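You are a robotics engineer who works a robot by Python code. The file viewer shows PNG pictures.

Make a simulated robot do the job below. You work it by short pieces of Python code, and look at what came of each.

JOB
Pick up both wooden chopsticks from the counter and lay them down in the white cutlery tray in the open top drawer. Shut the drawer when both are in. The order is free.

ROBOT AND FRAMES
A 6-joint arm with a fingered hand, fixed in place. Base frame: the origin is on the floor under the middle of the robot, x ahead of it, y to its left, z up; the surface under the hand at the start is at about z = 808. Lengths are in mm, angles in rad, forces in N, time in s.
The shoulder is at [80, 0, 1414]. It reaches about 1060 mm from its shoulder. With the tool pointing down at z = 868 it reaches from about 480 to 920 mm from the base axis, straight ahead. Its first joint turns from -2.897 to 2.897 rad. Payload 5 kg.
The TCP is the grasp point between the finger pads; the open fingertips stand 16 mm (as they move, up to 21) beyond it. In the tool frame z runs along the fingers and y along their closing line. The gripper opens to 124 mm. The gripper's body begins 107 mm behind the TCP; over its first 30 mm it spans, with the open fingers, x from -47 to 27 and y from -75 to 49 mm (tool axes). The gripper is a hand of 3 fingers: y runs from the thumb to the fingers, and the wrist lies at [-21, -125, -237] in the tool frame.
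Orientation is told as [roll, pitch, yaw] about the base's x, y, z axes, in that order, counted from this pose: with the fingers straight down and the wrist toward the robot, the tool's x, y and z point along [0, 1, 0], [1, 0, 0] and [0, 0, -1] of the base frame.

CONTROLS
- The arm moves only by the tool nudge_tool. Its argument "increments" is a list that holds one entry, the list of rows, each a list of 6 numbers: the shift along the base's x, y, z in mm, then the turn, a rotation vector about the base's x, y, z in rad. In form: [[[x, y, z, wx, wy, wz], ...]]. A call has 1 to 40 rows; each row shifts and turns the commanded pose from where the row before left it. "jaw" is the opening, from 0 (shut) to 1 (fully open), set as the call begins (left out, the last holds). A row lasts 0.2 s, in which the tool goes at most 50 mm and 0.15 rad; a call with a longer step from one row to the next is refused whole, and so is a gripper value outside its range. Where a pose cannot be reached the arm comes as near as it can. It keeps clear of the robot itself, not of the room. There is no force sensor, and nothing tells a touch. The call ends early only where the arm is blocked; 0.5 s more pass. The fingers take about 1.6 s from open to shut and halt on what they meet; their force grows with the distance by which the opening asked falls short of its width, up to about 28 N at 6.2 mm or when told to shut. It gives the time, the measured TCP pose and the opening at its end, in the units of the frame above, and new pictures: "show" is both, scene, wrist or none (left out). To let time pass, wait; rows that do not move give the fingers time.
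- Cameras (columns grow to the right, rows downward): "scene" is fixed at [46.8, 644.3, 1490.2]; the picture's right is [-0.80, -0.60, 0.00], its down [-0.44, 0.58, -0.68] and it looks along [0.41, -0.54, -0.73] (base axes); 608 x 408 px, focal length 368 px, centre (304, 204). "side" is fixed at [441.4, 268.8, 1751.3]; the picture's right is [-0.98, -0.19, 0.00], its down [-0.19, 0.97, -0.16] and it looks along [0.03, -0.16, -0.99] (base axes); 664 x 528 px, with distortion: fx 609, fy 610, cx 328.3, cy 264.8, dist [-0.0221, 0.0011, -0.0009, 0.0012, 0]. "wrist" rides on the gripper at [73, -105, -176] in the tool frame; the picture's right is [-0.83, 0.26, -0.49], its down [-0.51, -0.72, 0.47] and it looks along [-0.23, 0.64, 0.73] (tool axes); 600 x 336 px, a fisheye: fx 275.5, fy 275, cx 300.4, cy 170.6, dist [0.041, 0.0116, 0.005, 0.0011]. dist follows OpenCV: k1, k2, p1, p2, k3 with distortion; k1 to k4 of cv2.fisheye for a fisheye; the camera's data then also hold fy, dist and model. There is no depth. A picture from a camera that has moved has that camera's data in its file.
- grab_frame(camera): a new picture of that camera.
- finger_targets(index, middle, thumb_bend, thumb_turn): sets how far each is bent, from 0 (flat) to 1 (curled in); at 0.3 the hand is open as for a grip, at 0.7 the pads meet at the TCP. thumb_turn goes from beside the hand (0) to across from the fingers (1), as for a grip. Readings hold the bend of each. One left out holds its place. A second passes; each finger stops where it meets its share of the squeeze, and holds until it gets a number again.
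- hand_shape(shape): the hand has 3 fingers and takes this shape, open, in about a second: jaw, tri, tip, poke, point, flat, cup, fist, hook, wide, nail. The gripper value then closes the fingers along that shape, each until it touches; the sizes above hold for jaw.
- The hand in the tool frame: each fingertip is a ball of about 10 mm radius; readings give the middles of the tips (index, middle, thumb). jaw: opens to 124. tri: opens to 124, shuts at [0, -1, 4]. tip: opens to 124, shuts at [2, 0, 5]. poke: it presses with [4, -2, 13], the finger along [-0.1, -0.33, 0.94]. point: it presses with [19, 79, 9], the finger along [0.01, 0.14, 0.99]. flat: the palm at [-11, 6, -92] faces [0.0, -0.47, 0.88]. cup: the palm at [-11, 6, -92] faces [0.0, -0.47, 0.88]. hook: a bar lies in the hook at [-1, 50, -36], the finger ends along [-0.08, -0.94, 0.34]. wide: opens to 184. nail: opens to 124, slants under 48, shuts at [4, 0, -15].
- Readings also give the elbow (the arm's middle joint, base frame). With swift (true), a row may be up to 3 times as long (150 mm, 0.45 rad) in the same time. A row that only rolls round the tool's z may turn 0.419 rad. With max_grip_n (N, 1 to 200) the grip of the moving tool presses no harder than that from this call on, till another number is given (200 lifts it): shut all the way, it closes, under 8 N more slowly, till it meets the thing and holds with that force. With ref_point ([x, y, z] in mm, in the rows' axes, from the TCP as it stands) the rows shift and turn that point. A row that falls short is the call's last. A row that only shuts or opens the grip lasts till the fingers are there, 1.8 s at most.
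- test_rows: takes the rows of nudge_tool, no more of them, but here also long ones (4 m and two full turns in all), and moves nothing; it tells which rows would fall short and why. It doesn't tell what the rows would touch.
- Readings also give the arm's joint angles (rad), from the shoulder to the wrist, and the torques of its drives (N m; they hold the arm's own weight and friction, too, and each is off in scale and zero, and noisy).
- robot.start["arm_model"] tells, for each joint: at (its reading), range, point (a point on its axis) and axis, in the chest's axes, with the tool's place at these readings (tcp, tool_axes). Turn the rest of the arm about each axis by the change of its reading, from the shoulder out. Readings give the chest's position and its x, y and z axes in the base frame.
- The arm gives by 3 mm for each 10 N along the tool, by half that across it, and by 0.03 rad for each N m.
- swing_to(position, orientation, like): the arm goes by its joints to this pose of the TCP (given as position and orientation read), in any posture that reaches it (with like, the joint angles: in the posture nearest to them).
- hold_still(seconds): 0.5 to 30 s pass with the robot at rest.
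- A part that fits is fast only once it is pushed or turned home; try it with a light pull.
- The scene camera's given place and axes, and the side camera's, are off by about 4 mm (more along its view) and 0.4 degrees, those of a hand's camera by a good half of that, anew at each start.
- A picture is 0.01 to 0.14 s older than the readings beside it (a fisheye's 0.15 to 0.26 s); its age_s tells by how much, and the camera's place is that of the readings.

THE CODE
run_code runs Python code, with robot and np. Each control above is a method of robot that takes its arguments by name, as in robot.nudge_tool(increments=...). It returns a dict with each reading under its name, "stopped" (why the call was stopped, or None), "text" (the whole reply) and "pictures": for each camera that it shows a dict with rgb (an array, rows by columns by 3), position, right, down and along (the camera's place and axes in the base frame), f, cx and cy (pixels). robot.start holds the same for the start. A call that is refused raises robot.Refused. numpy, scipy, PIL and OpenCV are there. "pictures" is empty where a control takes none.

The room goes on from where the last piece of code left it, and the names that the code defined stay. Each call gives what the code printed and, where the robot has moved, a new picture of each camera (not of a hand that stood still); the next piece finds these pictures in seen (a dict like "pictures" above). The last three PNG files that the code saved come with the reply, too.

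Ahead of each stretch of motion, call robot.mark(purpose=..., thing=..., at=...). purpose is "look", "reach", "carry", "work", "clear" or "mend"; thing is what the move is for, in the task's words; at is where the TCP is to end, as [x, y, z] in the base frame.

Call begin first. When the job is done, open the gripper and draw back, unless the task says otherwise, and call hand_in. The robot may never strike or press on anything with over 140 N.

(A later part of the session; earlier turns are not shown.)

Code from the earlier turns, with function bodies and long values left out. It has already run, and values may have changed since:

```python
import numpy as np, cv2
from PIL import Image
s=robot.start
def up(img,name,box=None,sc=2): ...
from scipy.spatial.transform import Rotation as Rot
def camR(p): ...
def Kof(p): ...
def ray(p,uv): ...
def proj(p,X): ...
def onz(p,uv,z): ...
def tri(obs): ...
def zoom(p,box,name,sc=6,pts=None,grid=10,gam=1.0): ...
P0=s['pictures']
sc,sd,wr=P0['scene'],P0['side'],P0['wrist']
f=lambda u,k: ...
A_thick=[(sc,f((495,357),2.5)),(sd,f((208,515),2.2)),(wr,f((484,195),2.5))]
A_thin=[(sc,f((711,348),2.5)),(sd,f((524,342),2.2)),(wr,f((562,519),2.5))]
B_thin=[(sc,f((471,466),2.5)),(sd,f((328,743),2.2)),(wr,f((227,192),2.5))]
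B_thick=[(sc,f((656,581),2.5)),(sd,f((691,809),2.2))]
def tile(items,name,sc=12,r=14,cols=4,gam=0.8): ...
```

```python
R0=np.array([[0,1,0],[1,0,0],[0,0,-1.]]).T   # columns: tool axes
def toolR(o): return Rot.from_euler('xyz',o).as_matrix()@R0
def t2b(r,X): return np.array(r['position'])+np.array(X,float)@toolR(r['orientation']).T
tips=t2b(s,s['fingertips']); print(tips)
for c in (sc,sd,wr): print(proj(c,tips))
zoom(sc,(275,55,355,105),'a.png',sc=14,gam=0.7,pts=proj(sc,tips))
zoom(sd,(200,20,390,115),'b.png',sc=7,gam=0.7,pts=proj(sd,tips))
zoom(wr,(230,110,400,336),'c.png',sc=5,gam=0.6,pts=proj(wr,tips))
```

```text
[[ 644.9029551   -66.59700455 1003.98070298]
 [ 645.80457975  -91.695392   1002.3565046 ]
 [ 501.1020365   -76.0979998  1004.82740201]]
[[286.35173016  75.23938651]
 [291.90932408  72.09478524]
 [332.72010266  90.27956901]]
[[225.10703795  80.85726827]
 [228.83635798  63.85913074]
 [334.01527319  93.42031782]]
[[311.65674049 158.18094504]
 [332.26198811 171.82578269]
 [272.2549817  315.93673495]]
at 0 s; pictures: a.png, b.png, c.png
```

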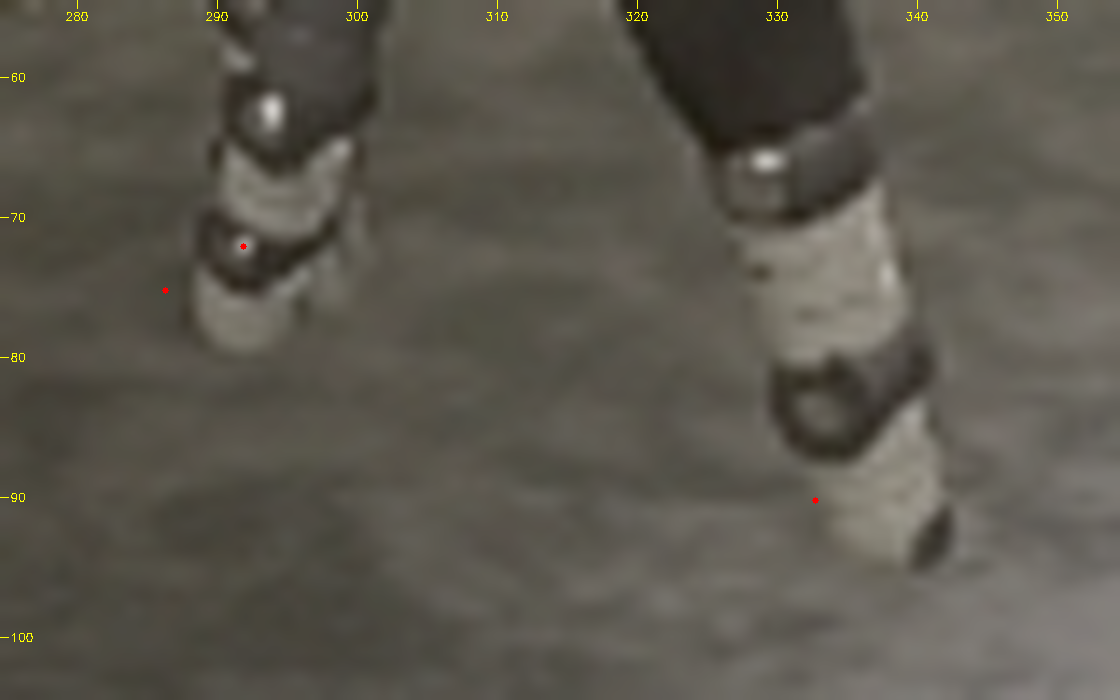

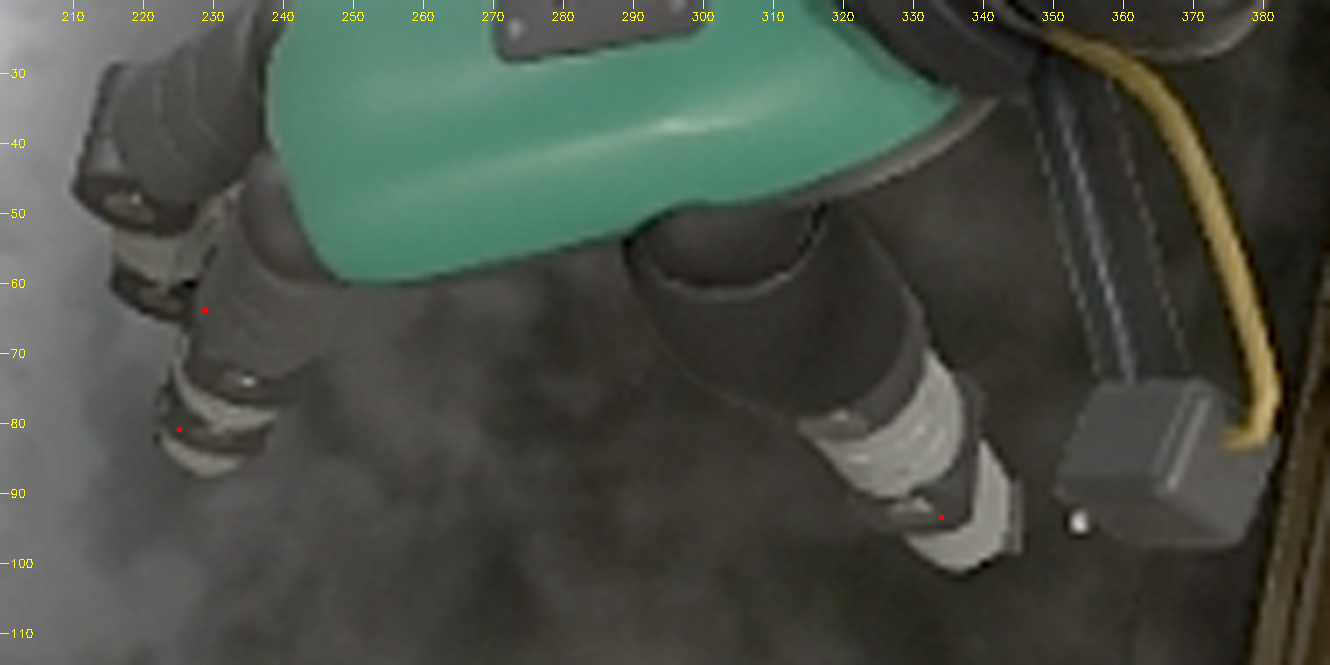

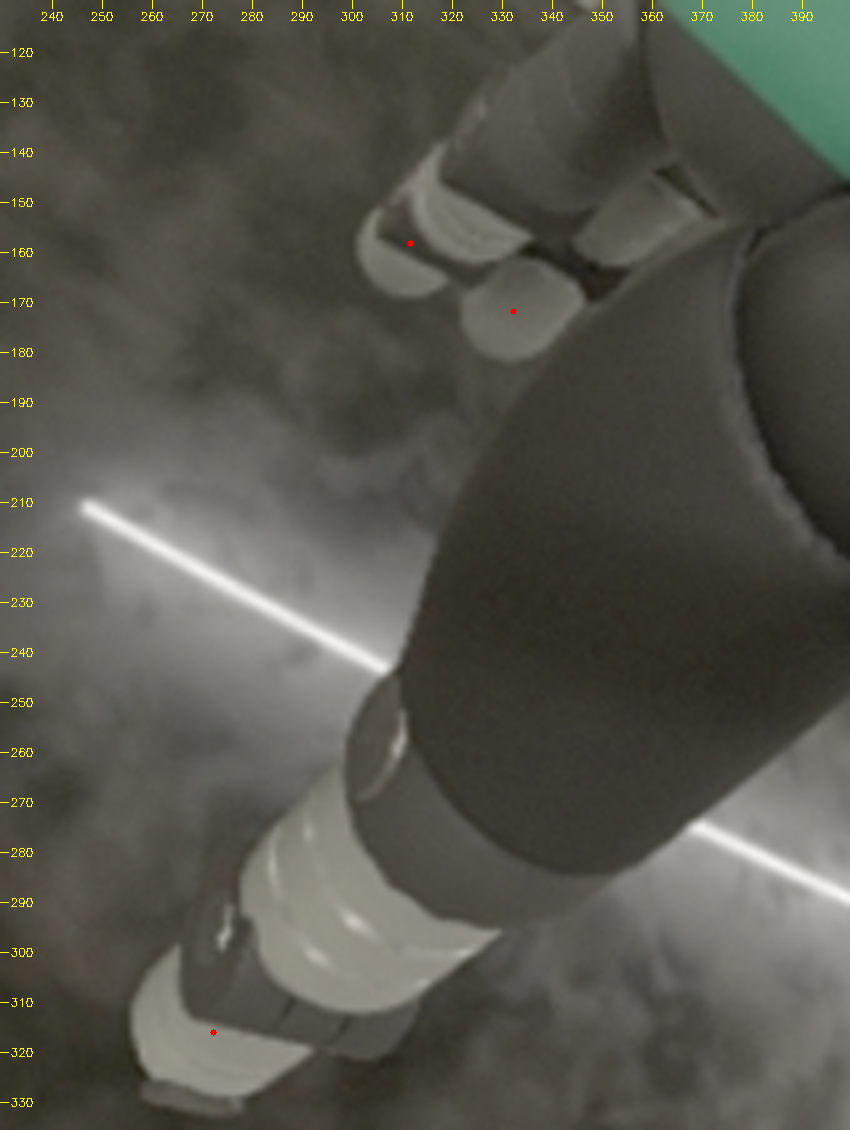

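```python
from scipy.optimize import least_squares
def adj(p,d):
    # d: 3 pos (camera axes), 3 rot (camera axes)
    q=dict(p); R=camR(p); q['position']=np.array(p['position'])+np.array(d[:3])@R
    R2=Rot.from_rotvec(d[3:6]).as_matrix().T@R
    q['right'],q['down'],q['along']=R2; return q
views={'sc':(sc,'scene'),'sd':(sd,'side'),'w0':(wr,'wrist')}
obs={ 'A_thick':{'sc':(197.6,142.0),'sd':(94.5,233.2),'w0':(192.8,77.3)},
 'A_thin':{'sc':(284.3,138.7),'sd':(238.1,154.9),'w0':(224.0,206.4)},
 'B_thin':{'sc':(187.7,185.7),'sd':(148.6,337.3),'w0':(90.1,76.2)},
 'B_thick':{'sc':(261.9,231.8),'sd':(314.0,367.4)},
 'tab1':{'sc':(307.3,267),'sd':(368.5,337.7),'w0':(15.7,295.0)},
 'tab2':{'sc':(334.3,313),'sd':(436.3,388.3)},
 'elb':{'sc':(439.6,158.5),'sd':(568,209.3)},
 'col':{'sc':(479,370.5),'sd':(588.5,298.7)},
 's3r':{'sc':(295.3,277.5),'sd':(357,353.5)},'s6r':{'sc':(305.5,296.3),'sd':(385,374.5)},'s9r':{'sc':(317.2,316.5),'sd':(412.5,395.5)},'s12r':{'sc':(329,338.3),'sd':(440.5,416.5)},
 's3l':{'sc':(280,283.7),'sd':(342,374.7)},'s6l':{'sc':(290,303.3),'sd':(369.5,395.8)},'s9l':{'sc':(300.5,324.3),'sd':(398,417.3)},'s12l':{'sc':(312,346.5),'sd':(426.5,438.7)},
}
known=[('sc',tips[0],(292.0,76.0),.7),('sc',tips[2],(337.8,90.8),.7),('sd',tips[0],(229.5,80.0),.8),('sd',tips[2],(336.3,93.4),.8),
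 ('w0',tips[0],(311.5,158.5),1),('w0',tips[1],(332,171.5),1),('w0',tips[2],(270.5,315),1.5)]
def BA(extra=None,verbose=True):
    names=list(obs); X0=np.array([tri([(views[v][0],np.array(u)) for v,u in obs[n].items()])[0] for n in names])
    ci={'scene':0,'side':1,'wrist':2}
    def unpack(x):
        D=x[:18].reshape(3,6); X=dict(zip(names,x[18:].reshape(-1,3)))
        V={v:adj(p,D[ci[c]]) for v,(p,c) in views.items()}
        return D,X,V
    def res(x):
        D,X,V=unpack(x); r=[]
        for i,k in enumerate((1,1,.6)): r+=list(D[i,:3]/(np.array([3,3,6])*k))+list(D[i,3:]/(0.006*k))
        for n in names:
            for v,u in obs[n].items(): r+=list((proj(V[v],X[n])-u)/(0.5 if n[0] in 'AB' else 0.9))
        for v,P,u,sg in known: r+=list((proj(V[v],P)-u)/sg)
        r+=[(X['A_thick'][2]-X['B_thick'][2])/.5,(X['A_thin'][2]-X['B_thin'][2])/.5,(X['A_thick'][2]-X['A_thin'][2]-1)/.7,(X['A_thick'][2]-812)/4,X['col'][1]/2]
        if extra: r+=extra(D,X,V)
        return np.array(r)
    o=least_squares(res,np.r_[np.zeros(18),X0.ravel()],x_scale=np.r_[np.tile([1,1,1,.002,.002,.002],3),np.ones(X0.size)])
    D,X,V=unpack(o.x)
    if verbose:
        print('cost',o.cost); print(np.round(D,4))
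        for n in names: print(n,np.round(X[n],1),{v:np.round(proj(V[v],X[n])-u,1).tolist() for v,u in obs[n].items()})
        for v,P,u,sg in known: print(v,np.round(proj(V[v],P)-u,1))
    return D,X,V
np.set_printoptions(suppress=True,precision=3,linewidth=150)
D,X,V=BA()
print(np.linalg.norm(X['A_thick']-X['A_thin']),np.linalg.norm(X['B_thick']-X['B_thin']))
```

```text
cost 9.606749171041727
[[-3.25  -1.393 -4.948 -0.001 -0.011 -0.004]
 [ 0.383  0.063 -4.255 -0.002 -0.005 -0.002]
 [ 0.471 -0.105 -0.391 -0.002 -0.    -0.002]]
A_thick [849.7 141.6 813.5] {'sc': [-0.1, 0.1], 'sd': [0.0, 0.3], 'w0': [0.3, 0.2]}
A_thin [653.4 -29.7 812.7] {'sc': [-0.2, 0.2], 'sd': [0.0, -0.2], 'w0': [-0.1, 0.1]}
B_thin [726.  283.7 812.7] {'sc': [0.0, 0.2], 'sd': [-0.2, -0.2], 'w0': [-0.2, 0.0]}
B_thick [465.2 279.  813.4] {'sc': [-0.3, -0.5], 'sd': [0.3, 0.1]}
tab1 [383.9 209.  651.4] {'sc': [-0.6, 0.2], 'sd': [0.1, -0.3], 'w0': [-0.1, 0.1]}
tab2 [249.4 274.2 653.2] {'sc': [-0.2, 0.0], 'sd': [0.1, -0.1]}
elb [ 185.2   22.7 1008.8] {'sc': [0.3, -0.1], 'sd': [-0.2, 0.1]}
col [-133.4   -0.4  302.8] {'sc': [0.7, -0.3], 'sd': [-0.5, 0.5]}
s3r [398.3 240.8 626. ] {'sc': [0.1, -0.0], 'sd': [-0.1, 0.1]}
s6r [341.2 268.4 626. ] {'sc': [0.4, -0.0], 'sd': [-0.2, 0.1]}
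s9r [284.9 295.4 624.7] {'sc': [-0.1, 0.0], 'sd': [0.1, -0.0]}
s12r [228.9 322.5 624.3] {'sc': [0.1, -0.0], 'sd': [-0.1, 0.1]}
s3l [417.8 283.4 630.3] {'sc': [-0.2, 0.0], 'sd': [0.1, -0.1]}
s6l [361.5 310.7 627.7] {'sc': [-0.4, 0.0], 'sd': [0.2, -0.1]}
s9l [304.4 338.4 628.2] {'sc': [-0.1, 0.0], 'sd': [0.0, -0.0]}
s12l [248.1 365.4 630.1] {'sc': [0.1, -0.0], 'sd': [-0.1, 0.1]}
sc [ 0.1 -0.1]
sc [0.5 0.2]
sd [-0.8  0.4]
sd [ 0.7 -0.5]
w0 [-0.3 -0.7]
w0 [-0.2 -0.1]
w0 [0.9 0.1]
260.51256143029576 260.80125876130415
at 0 s; pictures: none, as the robot has not moved
```

```python
SC,SD=V['sc'],V['sd']
# rim points (centre line of the white rim)
rim_sc=[(262.3,262.5),(270,280),(280,299.5),(290,319.5),(300,338.5),(305,348.3),(312,353.3),(320,351),(330,346),(339.5,340.3),(342.5,333.7),(338,325),(330,310.5),(320,293.5),(310,276),(300,259.5),(294,250.5),(288.5,248.3),(280,251),(270,255.3),(264.5,258.2)]
rim_sd=[(341,323),(350,329),(370,344),(400,366),(430,388.5),(450,404),(459,411.5),(462.6,419.5),(460.5,426.5),(452,438.7),(443,452),(438.5,457.5),(432.5,459),(426,457),(410,445),(380,422.3),(350,399.8),(330,385)]
def rr(P,c,a,L,W,r):
    d=P[:,:2]-c; u=np.array([np.cos(a),np.sin(a)]); v=np.array([-u[1],u[0]])
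    q=np.c_[np.abs(d@u)-(L/2-r),np.abs(d@v)-(W/2-r)]
    return np.linalg.norm(np.maximum(q,0),axis=1)+np.minimum(q.max(1),0)-r
def rs(x):
    P=np.array([onz(SC,u,x[6]) for u in rim_sc]+[onz(SD,u,x[6]) for u in rim_sd])
    return rr(P,x[:2],x[2],x[3],x[4],x[5])
o=least_squares(rs,[340,290,-0.45,280,90,20,660]); print('tray',o.x,np.degrees(o.x[2]),np.round(o.fun,1))
TR=o.x
def linefit(us,ud):
    # horizontal line seen in both
    best=[]
    for z in np.arange(300,900,1.):
        a=np.array([onz(SC,u,z) for u in us]); b=np.array([onz(SD,u,z) for u in ud])
        P=np.r_[a,b][:,:2]; c=P.mean(0); w=np.linalg.svd(P-c)[1][1]; best.append((w,z,a,b))
    w,z,a,b=min(best,key=lambda t:t[0]); print('z',z,'res',round(w,1)); print(np.round(a,1)); print(np.round(b,1))
print('front top inner edge'); linefit([(460,226),(430.5,274),(347.3,407)],[(568,220),(541.5,420),(528.3,525)])
print('front top outer edge'); linefit([(465.8,229),(417,312),(359,407)],[(578.5,222),(553.5,420),(540.5,525)])
print('floor/right wall'); linefit([(330,217),(430,272.3)],[(421,236.7),(533.8,257.5)])
print('right wall top inner'); linefit([(363,210),(442,253)],[(421,215),(551,239.5)])
print('floor corner',onz(SD,(533.8,257.5),623))
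zoom(sd,(280,180,400,528),'a.png',sc=4,gam=0.5)
zoom(sc,(130,160,360,408),'b.png',sc=5,gam=0.5)
zoom(sd,(440,380,600,528),'c.png',sc=6,gam=0.7)
```

```text
tray [342.035 293.849  -0.448 289.904  97.583  21.894 666.42 ] -25.680535242338834 [-0.6 -0.3 -0.7 -0.6 -1.6 -1.6  0.1  0.5  0.7 -0.4 -0.3 -1.8 -0.6 -0.4  0.4 -0.2 -0.7  0.5  0.6 -0.2 -0.5  0.3  0.5  0.5  1.1  1.   0.3 -0.3  0.1
 -0.7 -0.8 -0.4  0.9  0.9  0.4  0.5  0.6  1.1  1.8]
front top inner edge
z 777.0 res 2.1
[[101.9 -58.  777. ]
 [100.8 118.4 777. ]
 [100.8 461.3 777. ]]
[[103.2 -36.2 777. ]
 [101.2 290.2 777. ]
 [ 98.6 449.3 777. ]]
front top outer edge
z 782.0 res 2.2
[[ 86.4 -52.5 782. ]
 [ 83.5 224.6 782. ]
 [ 84.2 450.1 782. ]]
[[ 87.5 -34.6 782. ]
 [ 84.6 286.6 782. ]
 [ 82.1 444.9 782. ]]
floor/right wall
z 623.0 res 0.1
[[450.    2.6 623. ]
 [115.6   0.5 623. ]]
[[319.8   1.8 623. ]
 [104.    0.2 623. ]]
right wall top inner
z 699.0 res 2.4
[[354.2 -21.6 699. ]
 [110.  -17.3 699. ]]
[[334.6 -19.  699. ]
 [101.2 -19.6 699. ]]
floor corner [104.015   0.217 623.   ]
at 0 s; pictures: a.png, b.png, c.png
```

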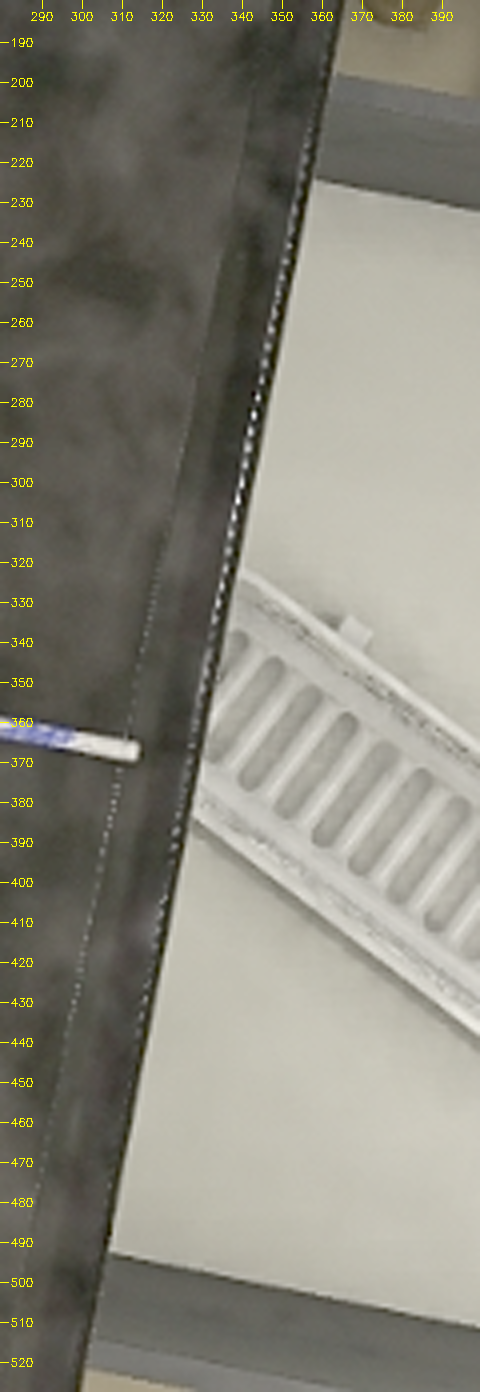

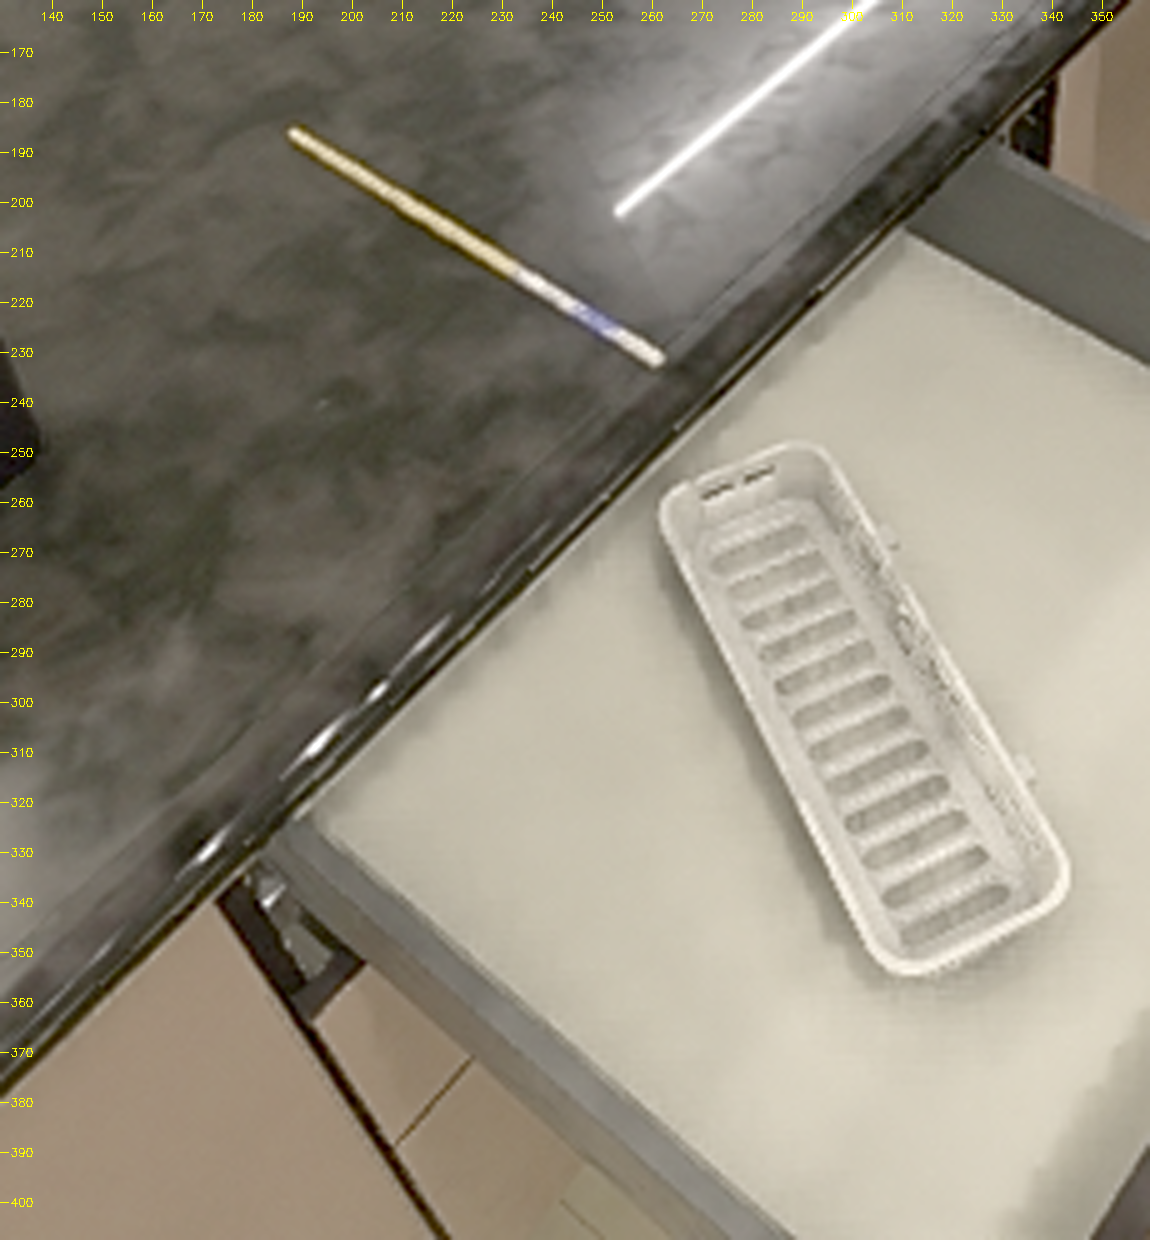

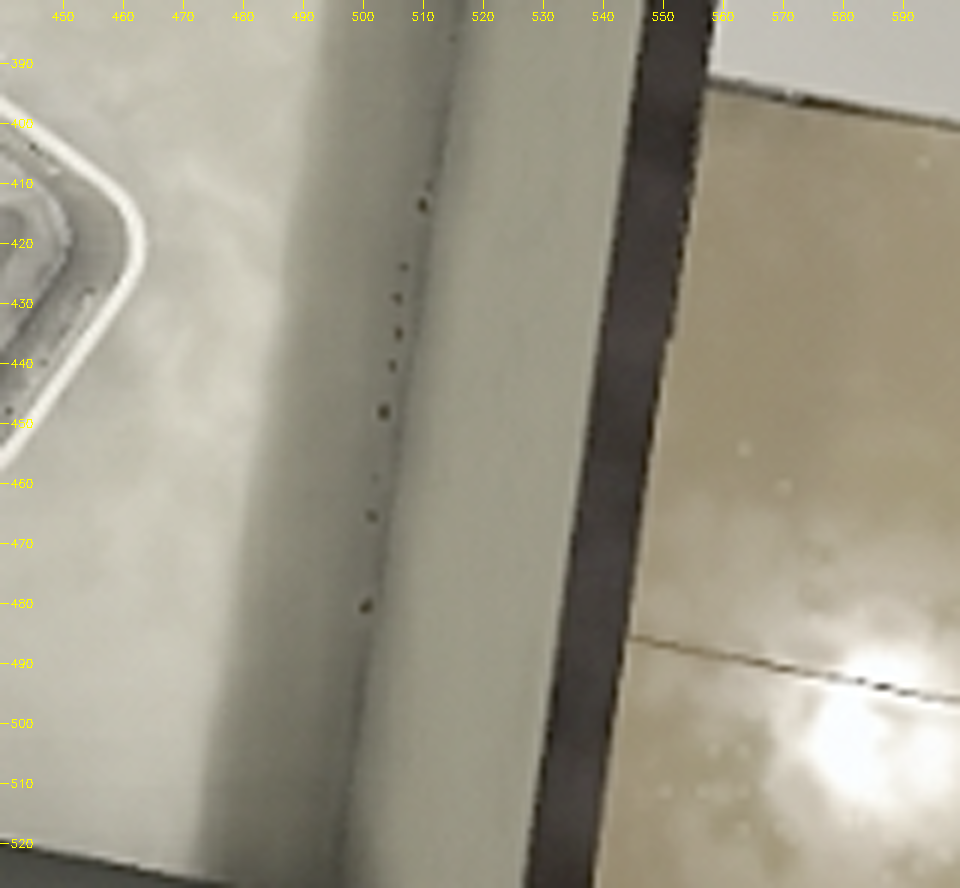

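```python
print('counter edge'); linefit([(130,379),(187,324),(310,205),(355,161)],[(365.5,180),(340,322),(327.7,384),(306.5,492),(299.5,526)])
for z in (810,800,790,780):
    print(z,[np.round(onz(SD,u,z)[:2],1) for u in [(365.5,180),(340,322),(327.7,384),(306.5,492)]],[np.round(onz(SC,u,z)[:2],1) for u in [(130,379),(187,324),(310,205)]])
print('inner line'); linefit([(152,332),(210,278),(262,228),(300,192.5),(336,160)],[(344,200),(326,295),(310.5,363),(296,440)])
def onx(p,uv,x):
    d=ray(p,uv); o=np.array(p['position']); return o+d*(x-o[0])/d[0]
print('handle roots',onx(SC,(416.5,317),84),onx(SC,(391,360),84))
for x in (60,50,40): print('handle corners',x,onx(SC,(427.5,321.5),x),onx(SC,(400,369.5),x))
print('panel bottom',onx(SC,(441,280),84),onx(SC,(365,405),84))
print('left wall',onz(SD,(307,492.5),623),onz(SD,(400,512),623), onz(SD,(301,514.5),699))
print('cabinet', [onx(SC,u,x) for x in (460,480) for u in [(173,340),(191,363),(340,176),(340,193)]])
print('bin',[np.round(onz(SC,u,810),0) for u in [(138,249),(92,287)]], tri([(SC,np.array((123,207.))),(SD,np.array((139,492.)))]))
am=s['arm_model']
def FK(q):
    q=np.array(q); T=np.eye(4); pts=[]
    for i in range(7):
        p=np.array(am['point'][i]); a=np.array(am['axis'][i])
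        pts.append(T[:3,:3]@p+T[:3,3])
        if np.linalg.norm(a)>0:
            R=Rot.from_rotvec(a/np.linalg.norm(a)*(q[i]-am['at'][i])).as_matrix()
            M=np.eye(4);M[:3,:3]=R;M[:3,3]=p-R@p; T=T@M
    off=np.array([0,0,1414.])
    return T[:3,:3]@np.array(am['tcp'])+T[:3,3]+off, T[:3,:3]@np.array(am['tool_axes']).T, np.array(pts)+off
lo,hi=np.array(am['range']).T; idx=[0,1,3,4,5,6]
def IK(p,R,q0):
    def r(x):
        q=np.zeros(7);q[idx]=x; P,RR,_=FK(q)
        return np.r_[P-p,300*Rot.from_matrix(RR@R.T).as_rotvec()]
    o=least_squares(r,np.clip(np.array(q0)[idx],lo[idx]+1e-4,hi[idx]-1e-4),bounds=(lo[idx],hi[idx]))
    q=np.zeros(7);q[idx]=o.x; return q,np.linalg.norm(o.fun)
q0=np.array(s['joint angles']); print(FK(q0))
```

```text
counter edge
z 785.0 res 2.3
[[ 440.5  667.6  785. ]
 [ 440.5  534.2  785. ]
 [ 441.   120.3  785. ]
 [ 442.4 -102.2  785. ]]
[[443.2 -36.3 785. ]
 [439.9 201.3 785. ]
 [440.4 300.1 785. ]
 [440.8 465.6 785. ]
 [441.4 516.3 785. ]]
810 [array([443.2, -28.5]), array([440., 203.]), array([440.4, 299.3]), array([440.8, 460.6])] [array([426.7, 666.9]), array([426.7, 538.3]), array([427.2, 138.9])]
800 [array([443.2, -31.6]), array([440. , 202.3]), array([440.4, 299.6]), array([440.8, 462.6])] [array([432.2, 667.2]), array([432.2, 536.6]), array([432.7, 131.5])]
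790 [array([443.2, -34.8]), array([440. , 201.6]), array([440.4, 299.9]), array([440.8, 464.6])] [array([437.8, 667.4]), array([437.7, 535. ]), array([438.2, 124. ])]
780 [array([443.2, -37.9]), array([439.9, 200.9]), array([440.4, 300.3]), array([440.8, 466.6])] [array([443.3, 667.7]), array([443.3, 533.4]), array([443.8, 116.6])]
inner line
z 812.0 res 5.0
[[466.3 590.3 812. ]
 [467.4 440.5 812. ]
 [472.  270.2 812. ]
 [473.7 120.8 812. ]
 [472.8 -44.5 812. ]]
[[470.8  11.3 812. ]
 [469.4 166.2 812. ]
 [472.3 273.4 812. ]
 [471.1 389.7 812. ]]
handle roots [ 84.    175.598 678.706] [ 84.    295.02  666.077]
handle corners 60 [ 60.    112.797 580.676] [ 60.    262.553 574.129]
handle corners 50 [  50.     557.646 1340.245] [  50.     582.961 1339.138]
handle corners 40 [  40.    1002.494 2099.813] [  40.     903.369 2104.147]
panel bottom [ 84.    -41.625 559.765] [ 84.    396.075 627.458]
left wall [439.731 499.034 623.   ] [271.372 499.454 623.   ] [442.632 519.866 699.   ]
cabinet [array([460.   , 568.198, 742.034]), array([460.   , 562.469, 598.148]), array([460.   , -53.095, 750.935]), array([460.   , -62.536, 671.513]), array([480.   , 564.318, 705.497]), array([480.   , 558.31 , 554.627]), array([480.   , -87.133, 714.829]), array([480.   , -97.032, 631.552])]
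bin [array([657., 488., 810.]), array([650., 607., 810.])] (array([650.966, 475.546, 945.409]), [array([-0.2,  0. ]), array([ 0.2, -0.2])])
(array([ 572.919,  -76.793, 1006.121]), array([[ 0.001,  1.   , -0.001],
       [ 1.   , -0.001,  0.   ],
       [ 0.   , -0.001, -1.   ]]), array([[  80.   ,    0.   , 1520.9  ],
       [  80.   ,    0.   , 1414.2  ],
       [  96.319,   -4.287, 1290.889],
       [ 172.33 ,  -24.575, 1008.437],
       [ 279.246,  -53.033, 1064.877],
       [ 448.418,  -98.037, 1243.783],
       [ 490.445,  -98.056, 1187.828]]))
at 0 s; pictures: none, as the robot has not moved
```

```python
def Ryaw(y,pitch=0,roll=0): return toolR([roll,pitch,y])
def chk(n,p,R,q=q0):
    q,e=IK(np.array(p,float),R,q); _,_,pts=FK(q); print(n,np.round(q,2),'err',round(e,1),'elbow',np.round(pts[3]),'wrist',np.round(pts[5])); return q
print(lo,hi)
d2r=np.radians
qa=chk('A',[757,61,812],Ryaw(d2r(-48.9)))
chk('A up',[757,61,900],Ryaw(d2r(-48.9)),qa)
chk('A alt',[757,61,812],Ryaw(d2r(131.1)),qa)
qb=chk('B',[588,281,812],Ryaw(d2r(91)))
chk('B up',[588,281,880],Ryaw(d2r(91)),qb)
for z in (880,800,750,700,630): qt=chk('tray %d'%z,[310,310,z],Ryaw(d2r(64.3)),qb)
chk('tray',[335,297,630],Ryaw(d2r(64.3)),qt)
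for z in (690,700,710): print(z,onz(SC,(426,322),z),onz(SC,(399.7,367.5),z))
u=np.array([np.cos(TR[2]),np.sin(TR[2]),0]); v=np.array([-u[1],u[0],0]); C=np.array([TR[0],TR[1],0])
for nm,p,uv in [('near end floor',SD,(445,433.5)),('near end floor',SD,(440,441)),('side',SD,(430,403)),('side',SD,(400,432)),('far end',SC,(279,262.5)),('far',SC,(286,259.5)),('s1',SC,(288.5,266.3)),('s1',SC,(274,272.2)),('s12',SD,(440.5,416.5)),('s12',SD,(426.5,438.7))]:
    P=onz(p,uv,627)-C; print(nm,round(P@u,1),round(P@v,1))
```

```text
[-2.862 -1.152  0.     0.035 -2.862 -2.007 -3.002] [2.862 2.164 0.    2.566 2.862 0.96  3.002]
A [-0.24  0.48  0.    1.16 -0.58 -1.35  1.14] err 0.0 elbow [ 300.   53. 1064.] wrist [ 659.  141. 1049.]
A up [-0.24  0.5   0.    1.37 -0.56 -1.54  1.02] err 0.0 elbow [ 306.   55. 1068.] wrist [ 659.  141. 1137.]
A alt [-0.24  0.48  0.    1.16 -0.58 -1.35  1.14] err 942.5 elbow [ 300.   53. 1064.] wrist [ 659.  141. 1049.]
B [-0.29  0.36  0.    1.34  0.62 -1.52 -1.28] err 0.0 elbow [ 257.   52. 1040.] wrist [ 611.  157. 1049.]
B up [-0.29  0.38  0.    1.5   0.62 -1.66 -1.17] err 0.0 elbow [ 264.   54. 1044.] wrist [ 611.  157. 1117.]
tray 880 [-0.77 -0.29  0.    2.28  0.21 -1.37 -0.33] err 0.0 elbow [  21.  -57. 1005.] wrist [ 275.  188. 1117.]
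tray 800 [-0.77 -0.33  0.    2.09  0.23 -1.15 -0.38] err 0.0 elbow [  10.  -68. 1009.] wrist [ 275.  188. 1037.]
tray 750 [-0.77 -0.33  0.    1.95  0.25 -1.02 -0.42] err 0.0 elbow [   9.  -68. 1009.] wrist [275. 188. 987.]
tray 700 [-0.77 -0.32  0.    1.81  0.27 -0.89 -0.46] err 0.0 elbow [  14.  -64. 1008.] wrist [275. 188. 937.]
tray 630 [-0.77 -0.27  0.    1.57  0.33 -0.71 -0.54] err 0.0 elbow [  27.  -51. 1004.] wrist [275. 188. 867.]
tray [-0.67 -0.25  0.    1.55  0.39 -0.75 -0.66] err 0.0 elbow [  30.  -40. 1002.] wrist [300. 175. 867.]
690 [ 60.766 180.05  690.   ] [ 60.904 307.81  690.   ]
700 [ 60.607 185.867 700.   ] [ 60.743 312.039 700.   ]
710 [ 60.448 191.683 710.   ] [ 60.582 316.268 710.   ]
near end floor -137.7 -3.7
near end floor -138.0 12.4
side -84.9 -31.4
side -71.3 42.6
far end 137.6 -2.9
far 137.9 -24.7
s1 114.1 -21.5
s1 114.7 22.3
s12 -113.9 -23.3
s12 -116.3 23.6
at 0 s; pictures: none, as the robot has not moved
```

```python
from scipy.spatial.transform import Slerp
from scipy.interpolate import CubicSpline, PchipInterpolator
cmd={'p':np.array(s['position'],float),'R':toolR(s['orientation'])}
def plan(wps,vmax=40.,wmax=0.125,ease=True,p0=None,R0_=None,nmin=1):
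    """smooth path through waypoints [(p,R)], rows of at most vmax mm / wmax rad"""
    P=[cmd['p'] if p0 is None else np.array(p0,float)]+[np.array(w[0],float) for w in wps]
    Rs=[cmd['R'] if R0_ is None else R0_]+[w[1] for w in wps]
    rv=[np.zeros(3)]
    for i in range(1,len(Rs)): rv.append(Rot.from_matrix(Rs[i]@Rs[0].T).as_rotvec())
    Y=np.c_[np.array(P),np.array(rv)]
    t=[0]
    for i in range(1,len(P)):
        t.append(t[-1]+max(np.linalg.norm(P[i]-P[i-1])/vmax,Rot.from_matrix(Rs[i]@Rs[i-1].T).magnitude()/wmax,1e-3))
    f=PchipInterpolator(t,Y,axis=0)
    tt=np.linspace(0,t[-1],600); Z=f(tt)
    RR=Rot.from_rotvec(Z[:,3:]); ds=np.maximum(np.linalg.norm(np.diff(Z[:,:3],axis=0),axis=1)/vmax,(RR[1:]*RR[:-1].inv()).magnitude()/wmax)
    S=np.r_[0,np.cumsum(ds+1e-9)]
    n=max(nmin,int(np.ceil(S[-1]+(2 if ease else 0))))
    w=np.ones(n)
    if ease and n>=4: w[0]=w[-1]=0.3; w[1]=w[-2]=0.7
    elif ease and n==3: w[0]=w[-1]=0.5
    ss=np.r_[0,np.cumsum(w)]/w.sum()*S[-1]
    Z=f(np.interp(ss,S,tt)); RR=Rot.from_rotvec(Z[:,3:])
    rows=np.c_[np.diff(Z[:,:3],axis=0),(RR[1:]*RR[:-1].inv()).as_rotvec()]
    return rows
def poses(rows):
    p=cmd['p'].copy();R=cmd['R'].copy();out=[]
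    for r in rows:
        p=p+r[:3];R=Rot.from_rotvec(r[3:]).as_matrix()@R;out.append((p,R))
    return out
log=[]
def go(rows,**kw):
    global last
    rows=np.array(rows,float)
    r=robot.nudge_tool(increments=[rows.tolist()],**kw)
    cmd['p'],cmd['R']=poses(rows)[-1]
    last=r; log.append(r)
    print(r['text']); print('cmd',cmd['p'],Rot.from_matrix(cmd['R']@R0.T).as_euler('xyz'),'stopped',r['stopped'])
    return r
dA=X['A_thick']-X['A_thin']; dA/=np.linalg.norm(dA); gA=X['A_thick']-122*dA
yawA=np.arctan2(-dA[0],dA[1]); RA=Ryaw(yawA); print(gA,np.degrees(yawA))
pre=np.r_[(gA-4*RA[:,0])[:2],850]
rows=plan([(pre,RA)],vmax=35)
print(robot.test_rows(increments=[rows.tolist()])['text'])
robot.mark(purpose='reach',thing='far wooden chopstick',at=[float(pre[0]),float(pre[1]),805.])
r=robot.hand_shape(shape='nail'); print(r['text'])
r=go(rows,jaw=0.145)
```

```text
[757.743  61.404 813.125] -48.89460065800481
every row is in reach
fingertips at the last pose, as now bent (base frame): [[808.0, 10.0, 845.0], [790.0, -7.0, 844.0], [708.0, 112.0, 847.0]]
clock: 0.9
position: [573.3, -75.7, 1006.9]
orientation: [0.001, -0.001, 0.0]
grip_width: 119.0
shape: nail
bend: [0.32, 0.9, 0.3, 0.97]
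fingertips: [[1.2, 67.9, 4.3], [-13.0, -5.1, -50.9], [-0.4, -72.2, 2.0]]
joint angles: [0.26, 0.136, 0.0, 2.231, 0.157, -1.737, -0.183]
joint torques: [-0.1, 15.49, -0.03, 9.64, 0.49, 1.42, 0.09]
elbow: [172.4, -24.6, 1006.3]
chest position: [-0.4, 0.4, 1413.6]
chest axes: [[1.0, 0.0, 0.0], [0.0, 1.0, 0.0], [0.0, 0.0, 1.0]]
clock: 3.4
position: [755.1, 57.8, 848.0]
orientation: [-0.001, 0.003, -0.851]
grip_width: 15.8
shape: nail
bend: [0.73, 0.93, 0.5, 1.0]
fingertips: [[4.6, 17.5, -14.8], [-12.7, -5.0, -57.0], [3.8, -19.8, -16.9]]
joint angles: [-0.232, 0.475, 0.0, 1.272, -0.564, -1.435, 1.072]
joint torques: [0.39, 24.78, 0.26, 11.3, -0.91, 0.94, 0.0]
elbow: [299.1, 51.4, 1063.2]
joints allow a turn about the tool's z of: [0.873, -2.443]
chest position: [-0.3, 0.4, 1413.6]
chest axes: [[1.0, 0.0, -0.0001], [0.0, 1.0, 0.0], [0.0001, 0.0, 1.0]]
cmd [754.729  58.774 850.   ] [ 0.     0.    -0.853] stopped None
at 3 s; pictures: scene, wrist, side
```

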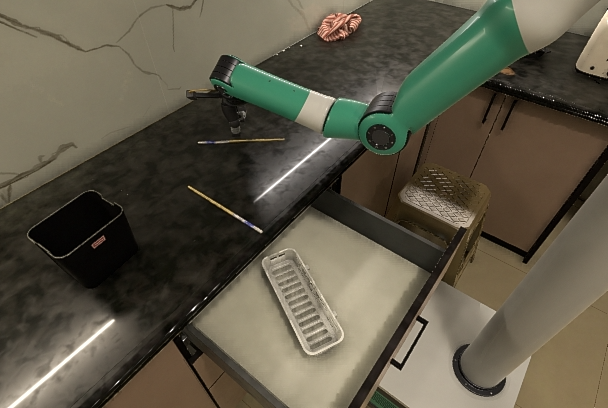

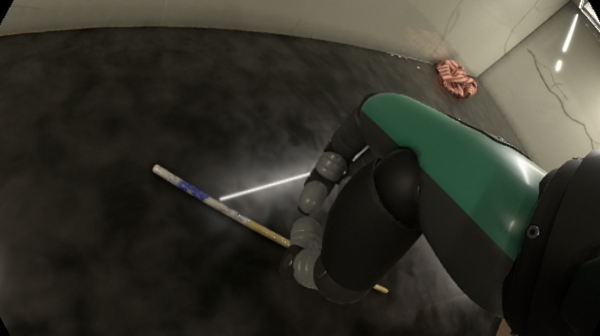

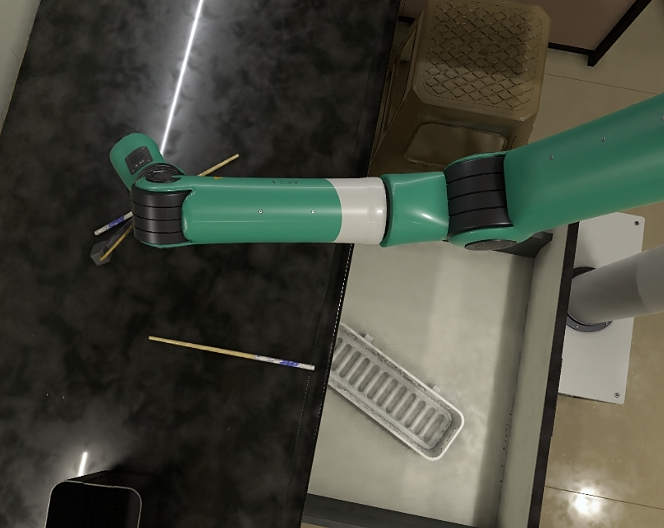

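```python
w1=seen['wrist']; r1=last; S1=dict(seen)
W1=adj(w1,D[2])
print(w1['position'],w1['age_s'])
pa=proj(W1,[X['A_thick'],X['A_thin'],gA]); print(pa)
tp=t2b(r1,r1['fingertips']); print(tp)
zoom(w1,(130,110,420,320),'a.png',sc=5,gam=0.6,pts=np.r_[pa,proj(W1,tp)])
tile([(w1,pa[0]),(w1,pa[1])],'b.png',cols=2,r=14,sc=14)
zoom(S1['scene'],(180,50,300,160),'c.png',sc=9,gam=0.6,pts=proj(SC,tp))
```

```text
[ 741.8  183.6 1025.2] 0.206
[[153.307 167.161]
 [387.774 292.094]
 [276.706 238.24 ]]
[[770.136  47.65  862.743]
 [742.41   53.096 905.027]
 [744.951  75.166 864.956]]
at 3 s; pictures: a.png, b.png, c.png
```

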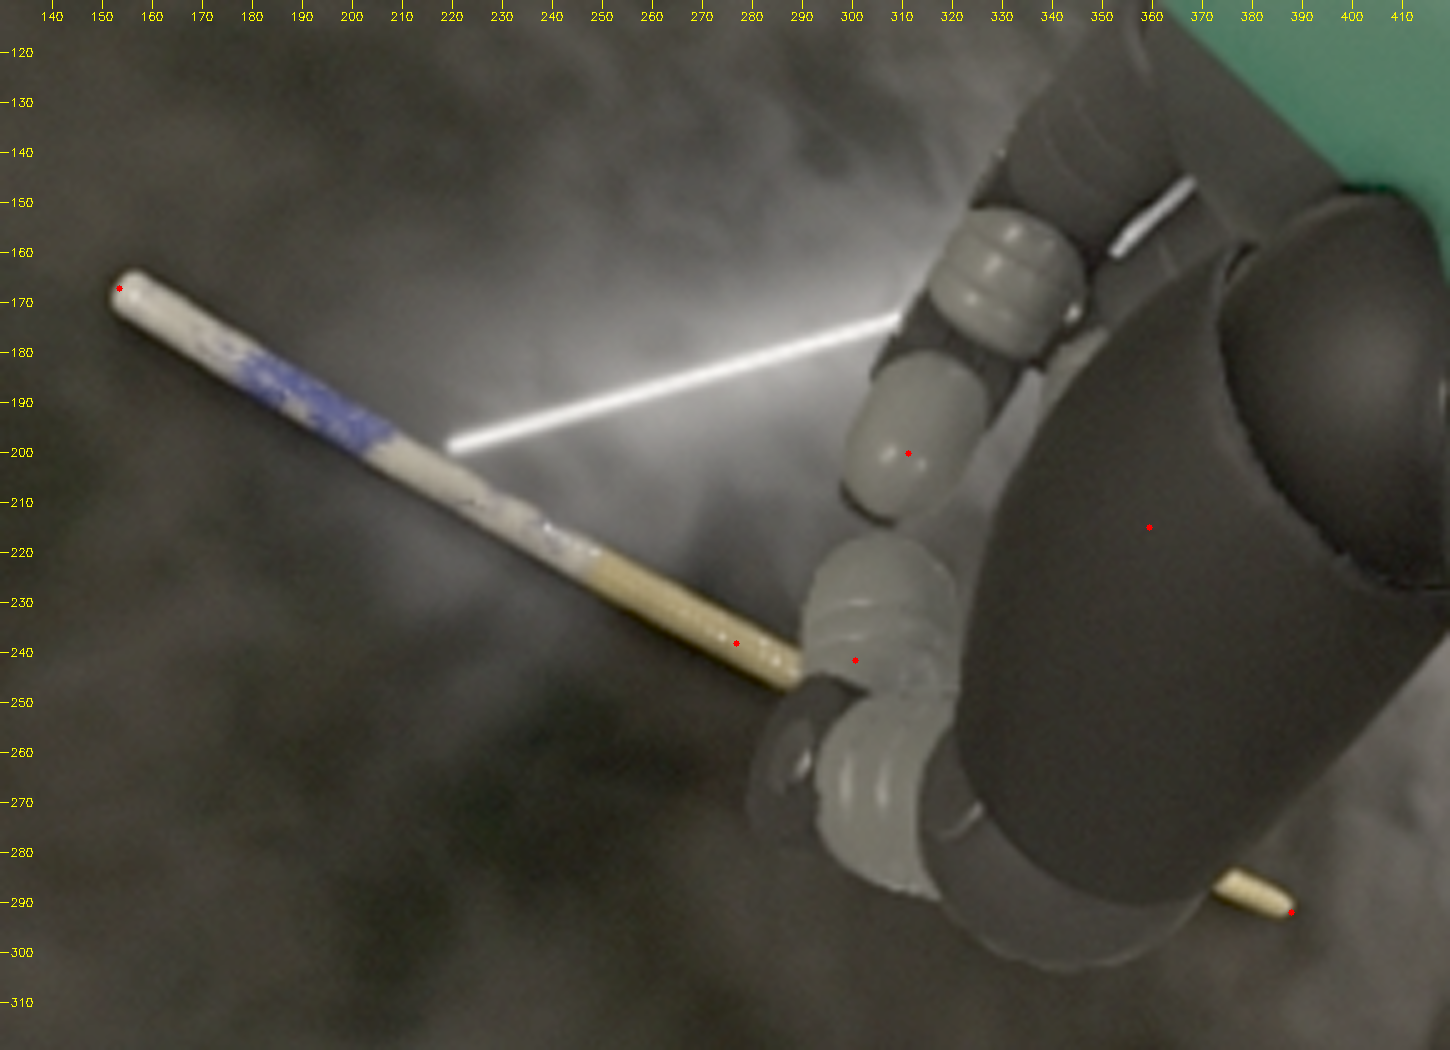

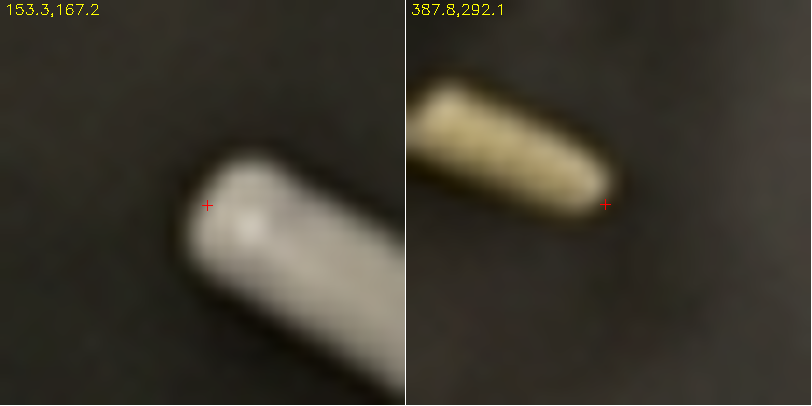

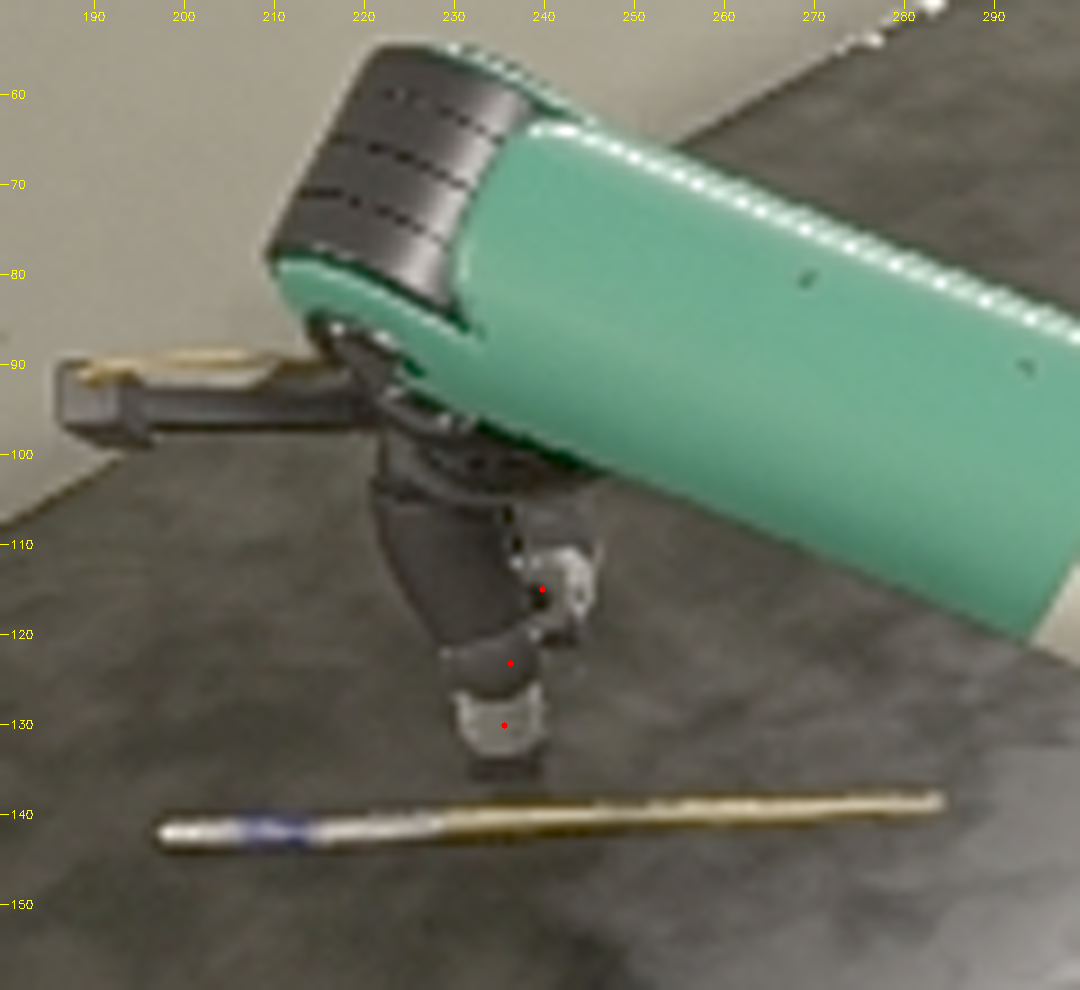

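```python
views['w1']=(w1,'wrist'); obs['A_thick']['w1']=(153.3,166.5); obs['A_thin']['w1']=(387.8,291.2)
D,X,V=BA(verbose=False); SC,SD=V['sc'],V['sd']
print({k:X[k] for k in ('A_thick','A_thin','B_thick','B_thin')})
dA=X['A_thick']-X['A_thin']; dA/=np.linalg.norm(dA); gA=X['A_thick']-122*dA
mid=(tp[0]+tp[2])/2; print(gA,mid)
dxy=(gA-mid)[:2]; print(dxy)
rows=[[dxy[0]*.3,dxy[1]*.3,-8,0,0,0],[dxy[0]*.5,dxy[1]*.5,-15,0,0,0],[dxy[0]*.2,dxy[1]*.2,-11,0,0,0],[0,0,-6,0,0,0],[0,0,-3,0,0,0],[0,0,-2,0,0,0]]
r=go(rows)
print(t2b(r,r['fingertips']))
```

```text
{'A_thick': array([850.235, 141.275, 813.386]), 'A_thin': array([653.789, -30.066, 812.509]), 'B_thick': array([465.659, 278.873, 813.235]), 'B_thin': array([726.518, 283.425, 812.535])}
[758.294  61.084 812.976] [757.543  61.408 863.849]
[ 0.751 -0.325]
clock: 5.1
position: [755.9, 58.2, 804.9]
orientation: [0.0, 0.003, -0.851]
grip_width: 15.9
shape: nail
bend: [0.73, 0.93, 0.5, 1.0]
fingertips: [[5.0, 18.9, -13.8], [-12.7, -5.0, -57.0], [3.8, -19.8, -16.9]]
joint angles: [-0.232, 0.473, 0.0, 1.152, -0.574, -1.332, 1.136]
joint torques: [0.24, 25.5, 0.38, 10.93, -1.06, 0.83, 0.05]
elbow: [297.3, 51.4, 1062.8]
joints allow a turn about the tool's z of: [0.698, -2.269]
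chest position: [-0.4, 0.4, 1413.6]
chest axes: [[1.0, 0.0, 0.0], [0.0, 1.0, 0.0], [0.0, 0.0, 1.0]]
cmd [755.48  58.45 805.  ] [ 0.     0.    -0.853] stopped None
[[772.146  47.253 818.643]
 [743.167  53.459 861.915]
 [745.738  75.555 821.859]]
at 5 s; pictures: scene, wrist, side
```

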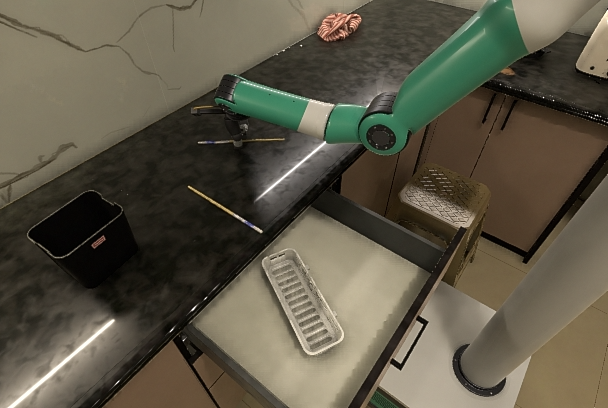

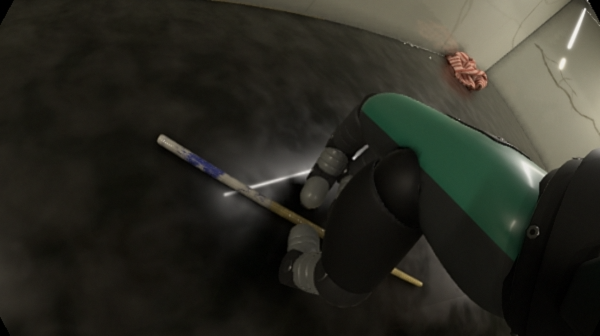

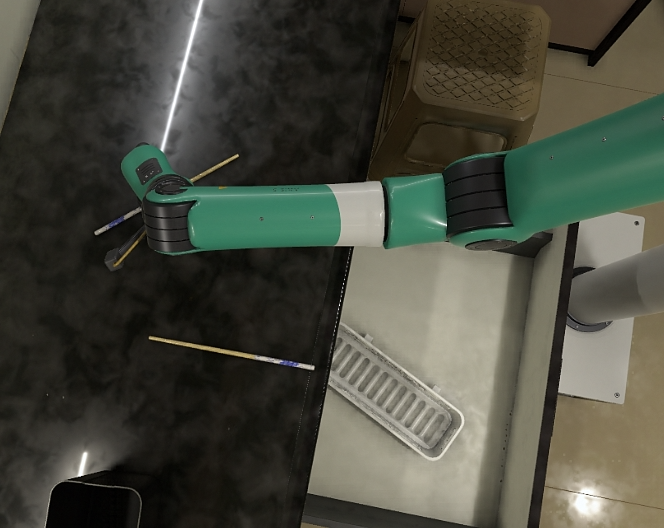

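```python
w2=seen['wrist']; W2=adj(w2,D[2]); tp=t2b(last,last['fingertips'])
pa=proj(W2,[X['A_thick'],X['A_thin'],gA]); print(pa)
zoom(w2,(140,115,440,320),'a.png',sc=5,gam=0.6,pts=np.r_[pa,proj(W2,tp)])
zoom(w2,(270,170,360,270),'b.png',sc=10,gam=0.6)
zoom(seen['scene'],(190,90,295,165),'c.png',sc=11,gam=0.6,pts=proj(SC,tp))
```

```text
[[158.187 136.158]
 [420.339 284.307]
 [301.946 221.701]]
at 5 s; pictures: a.png, b.png, c.png
```

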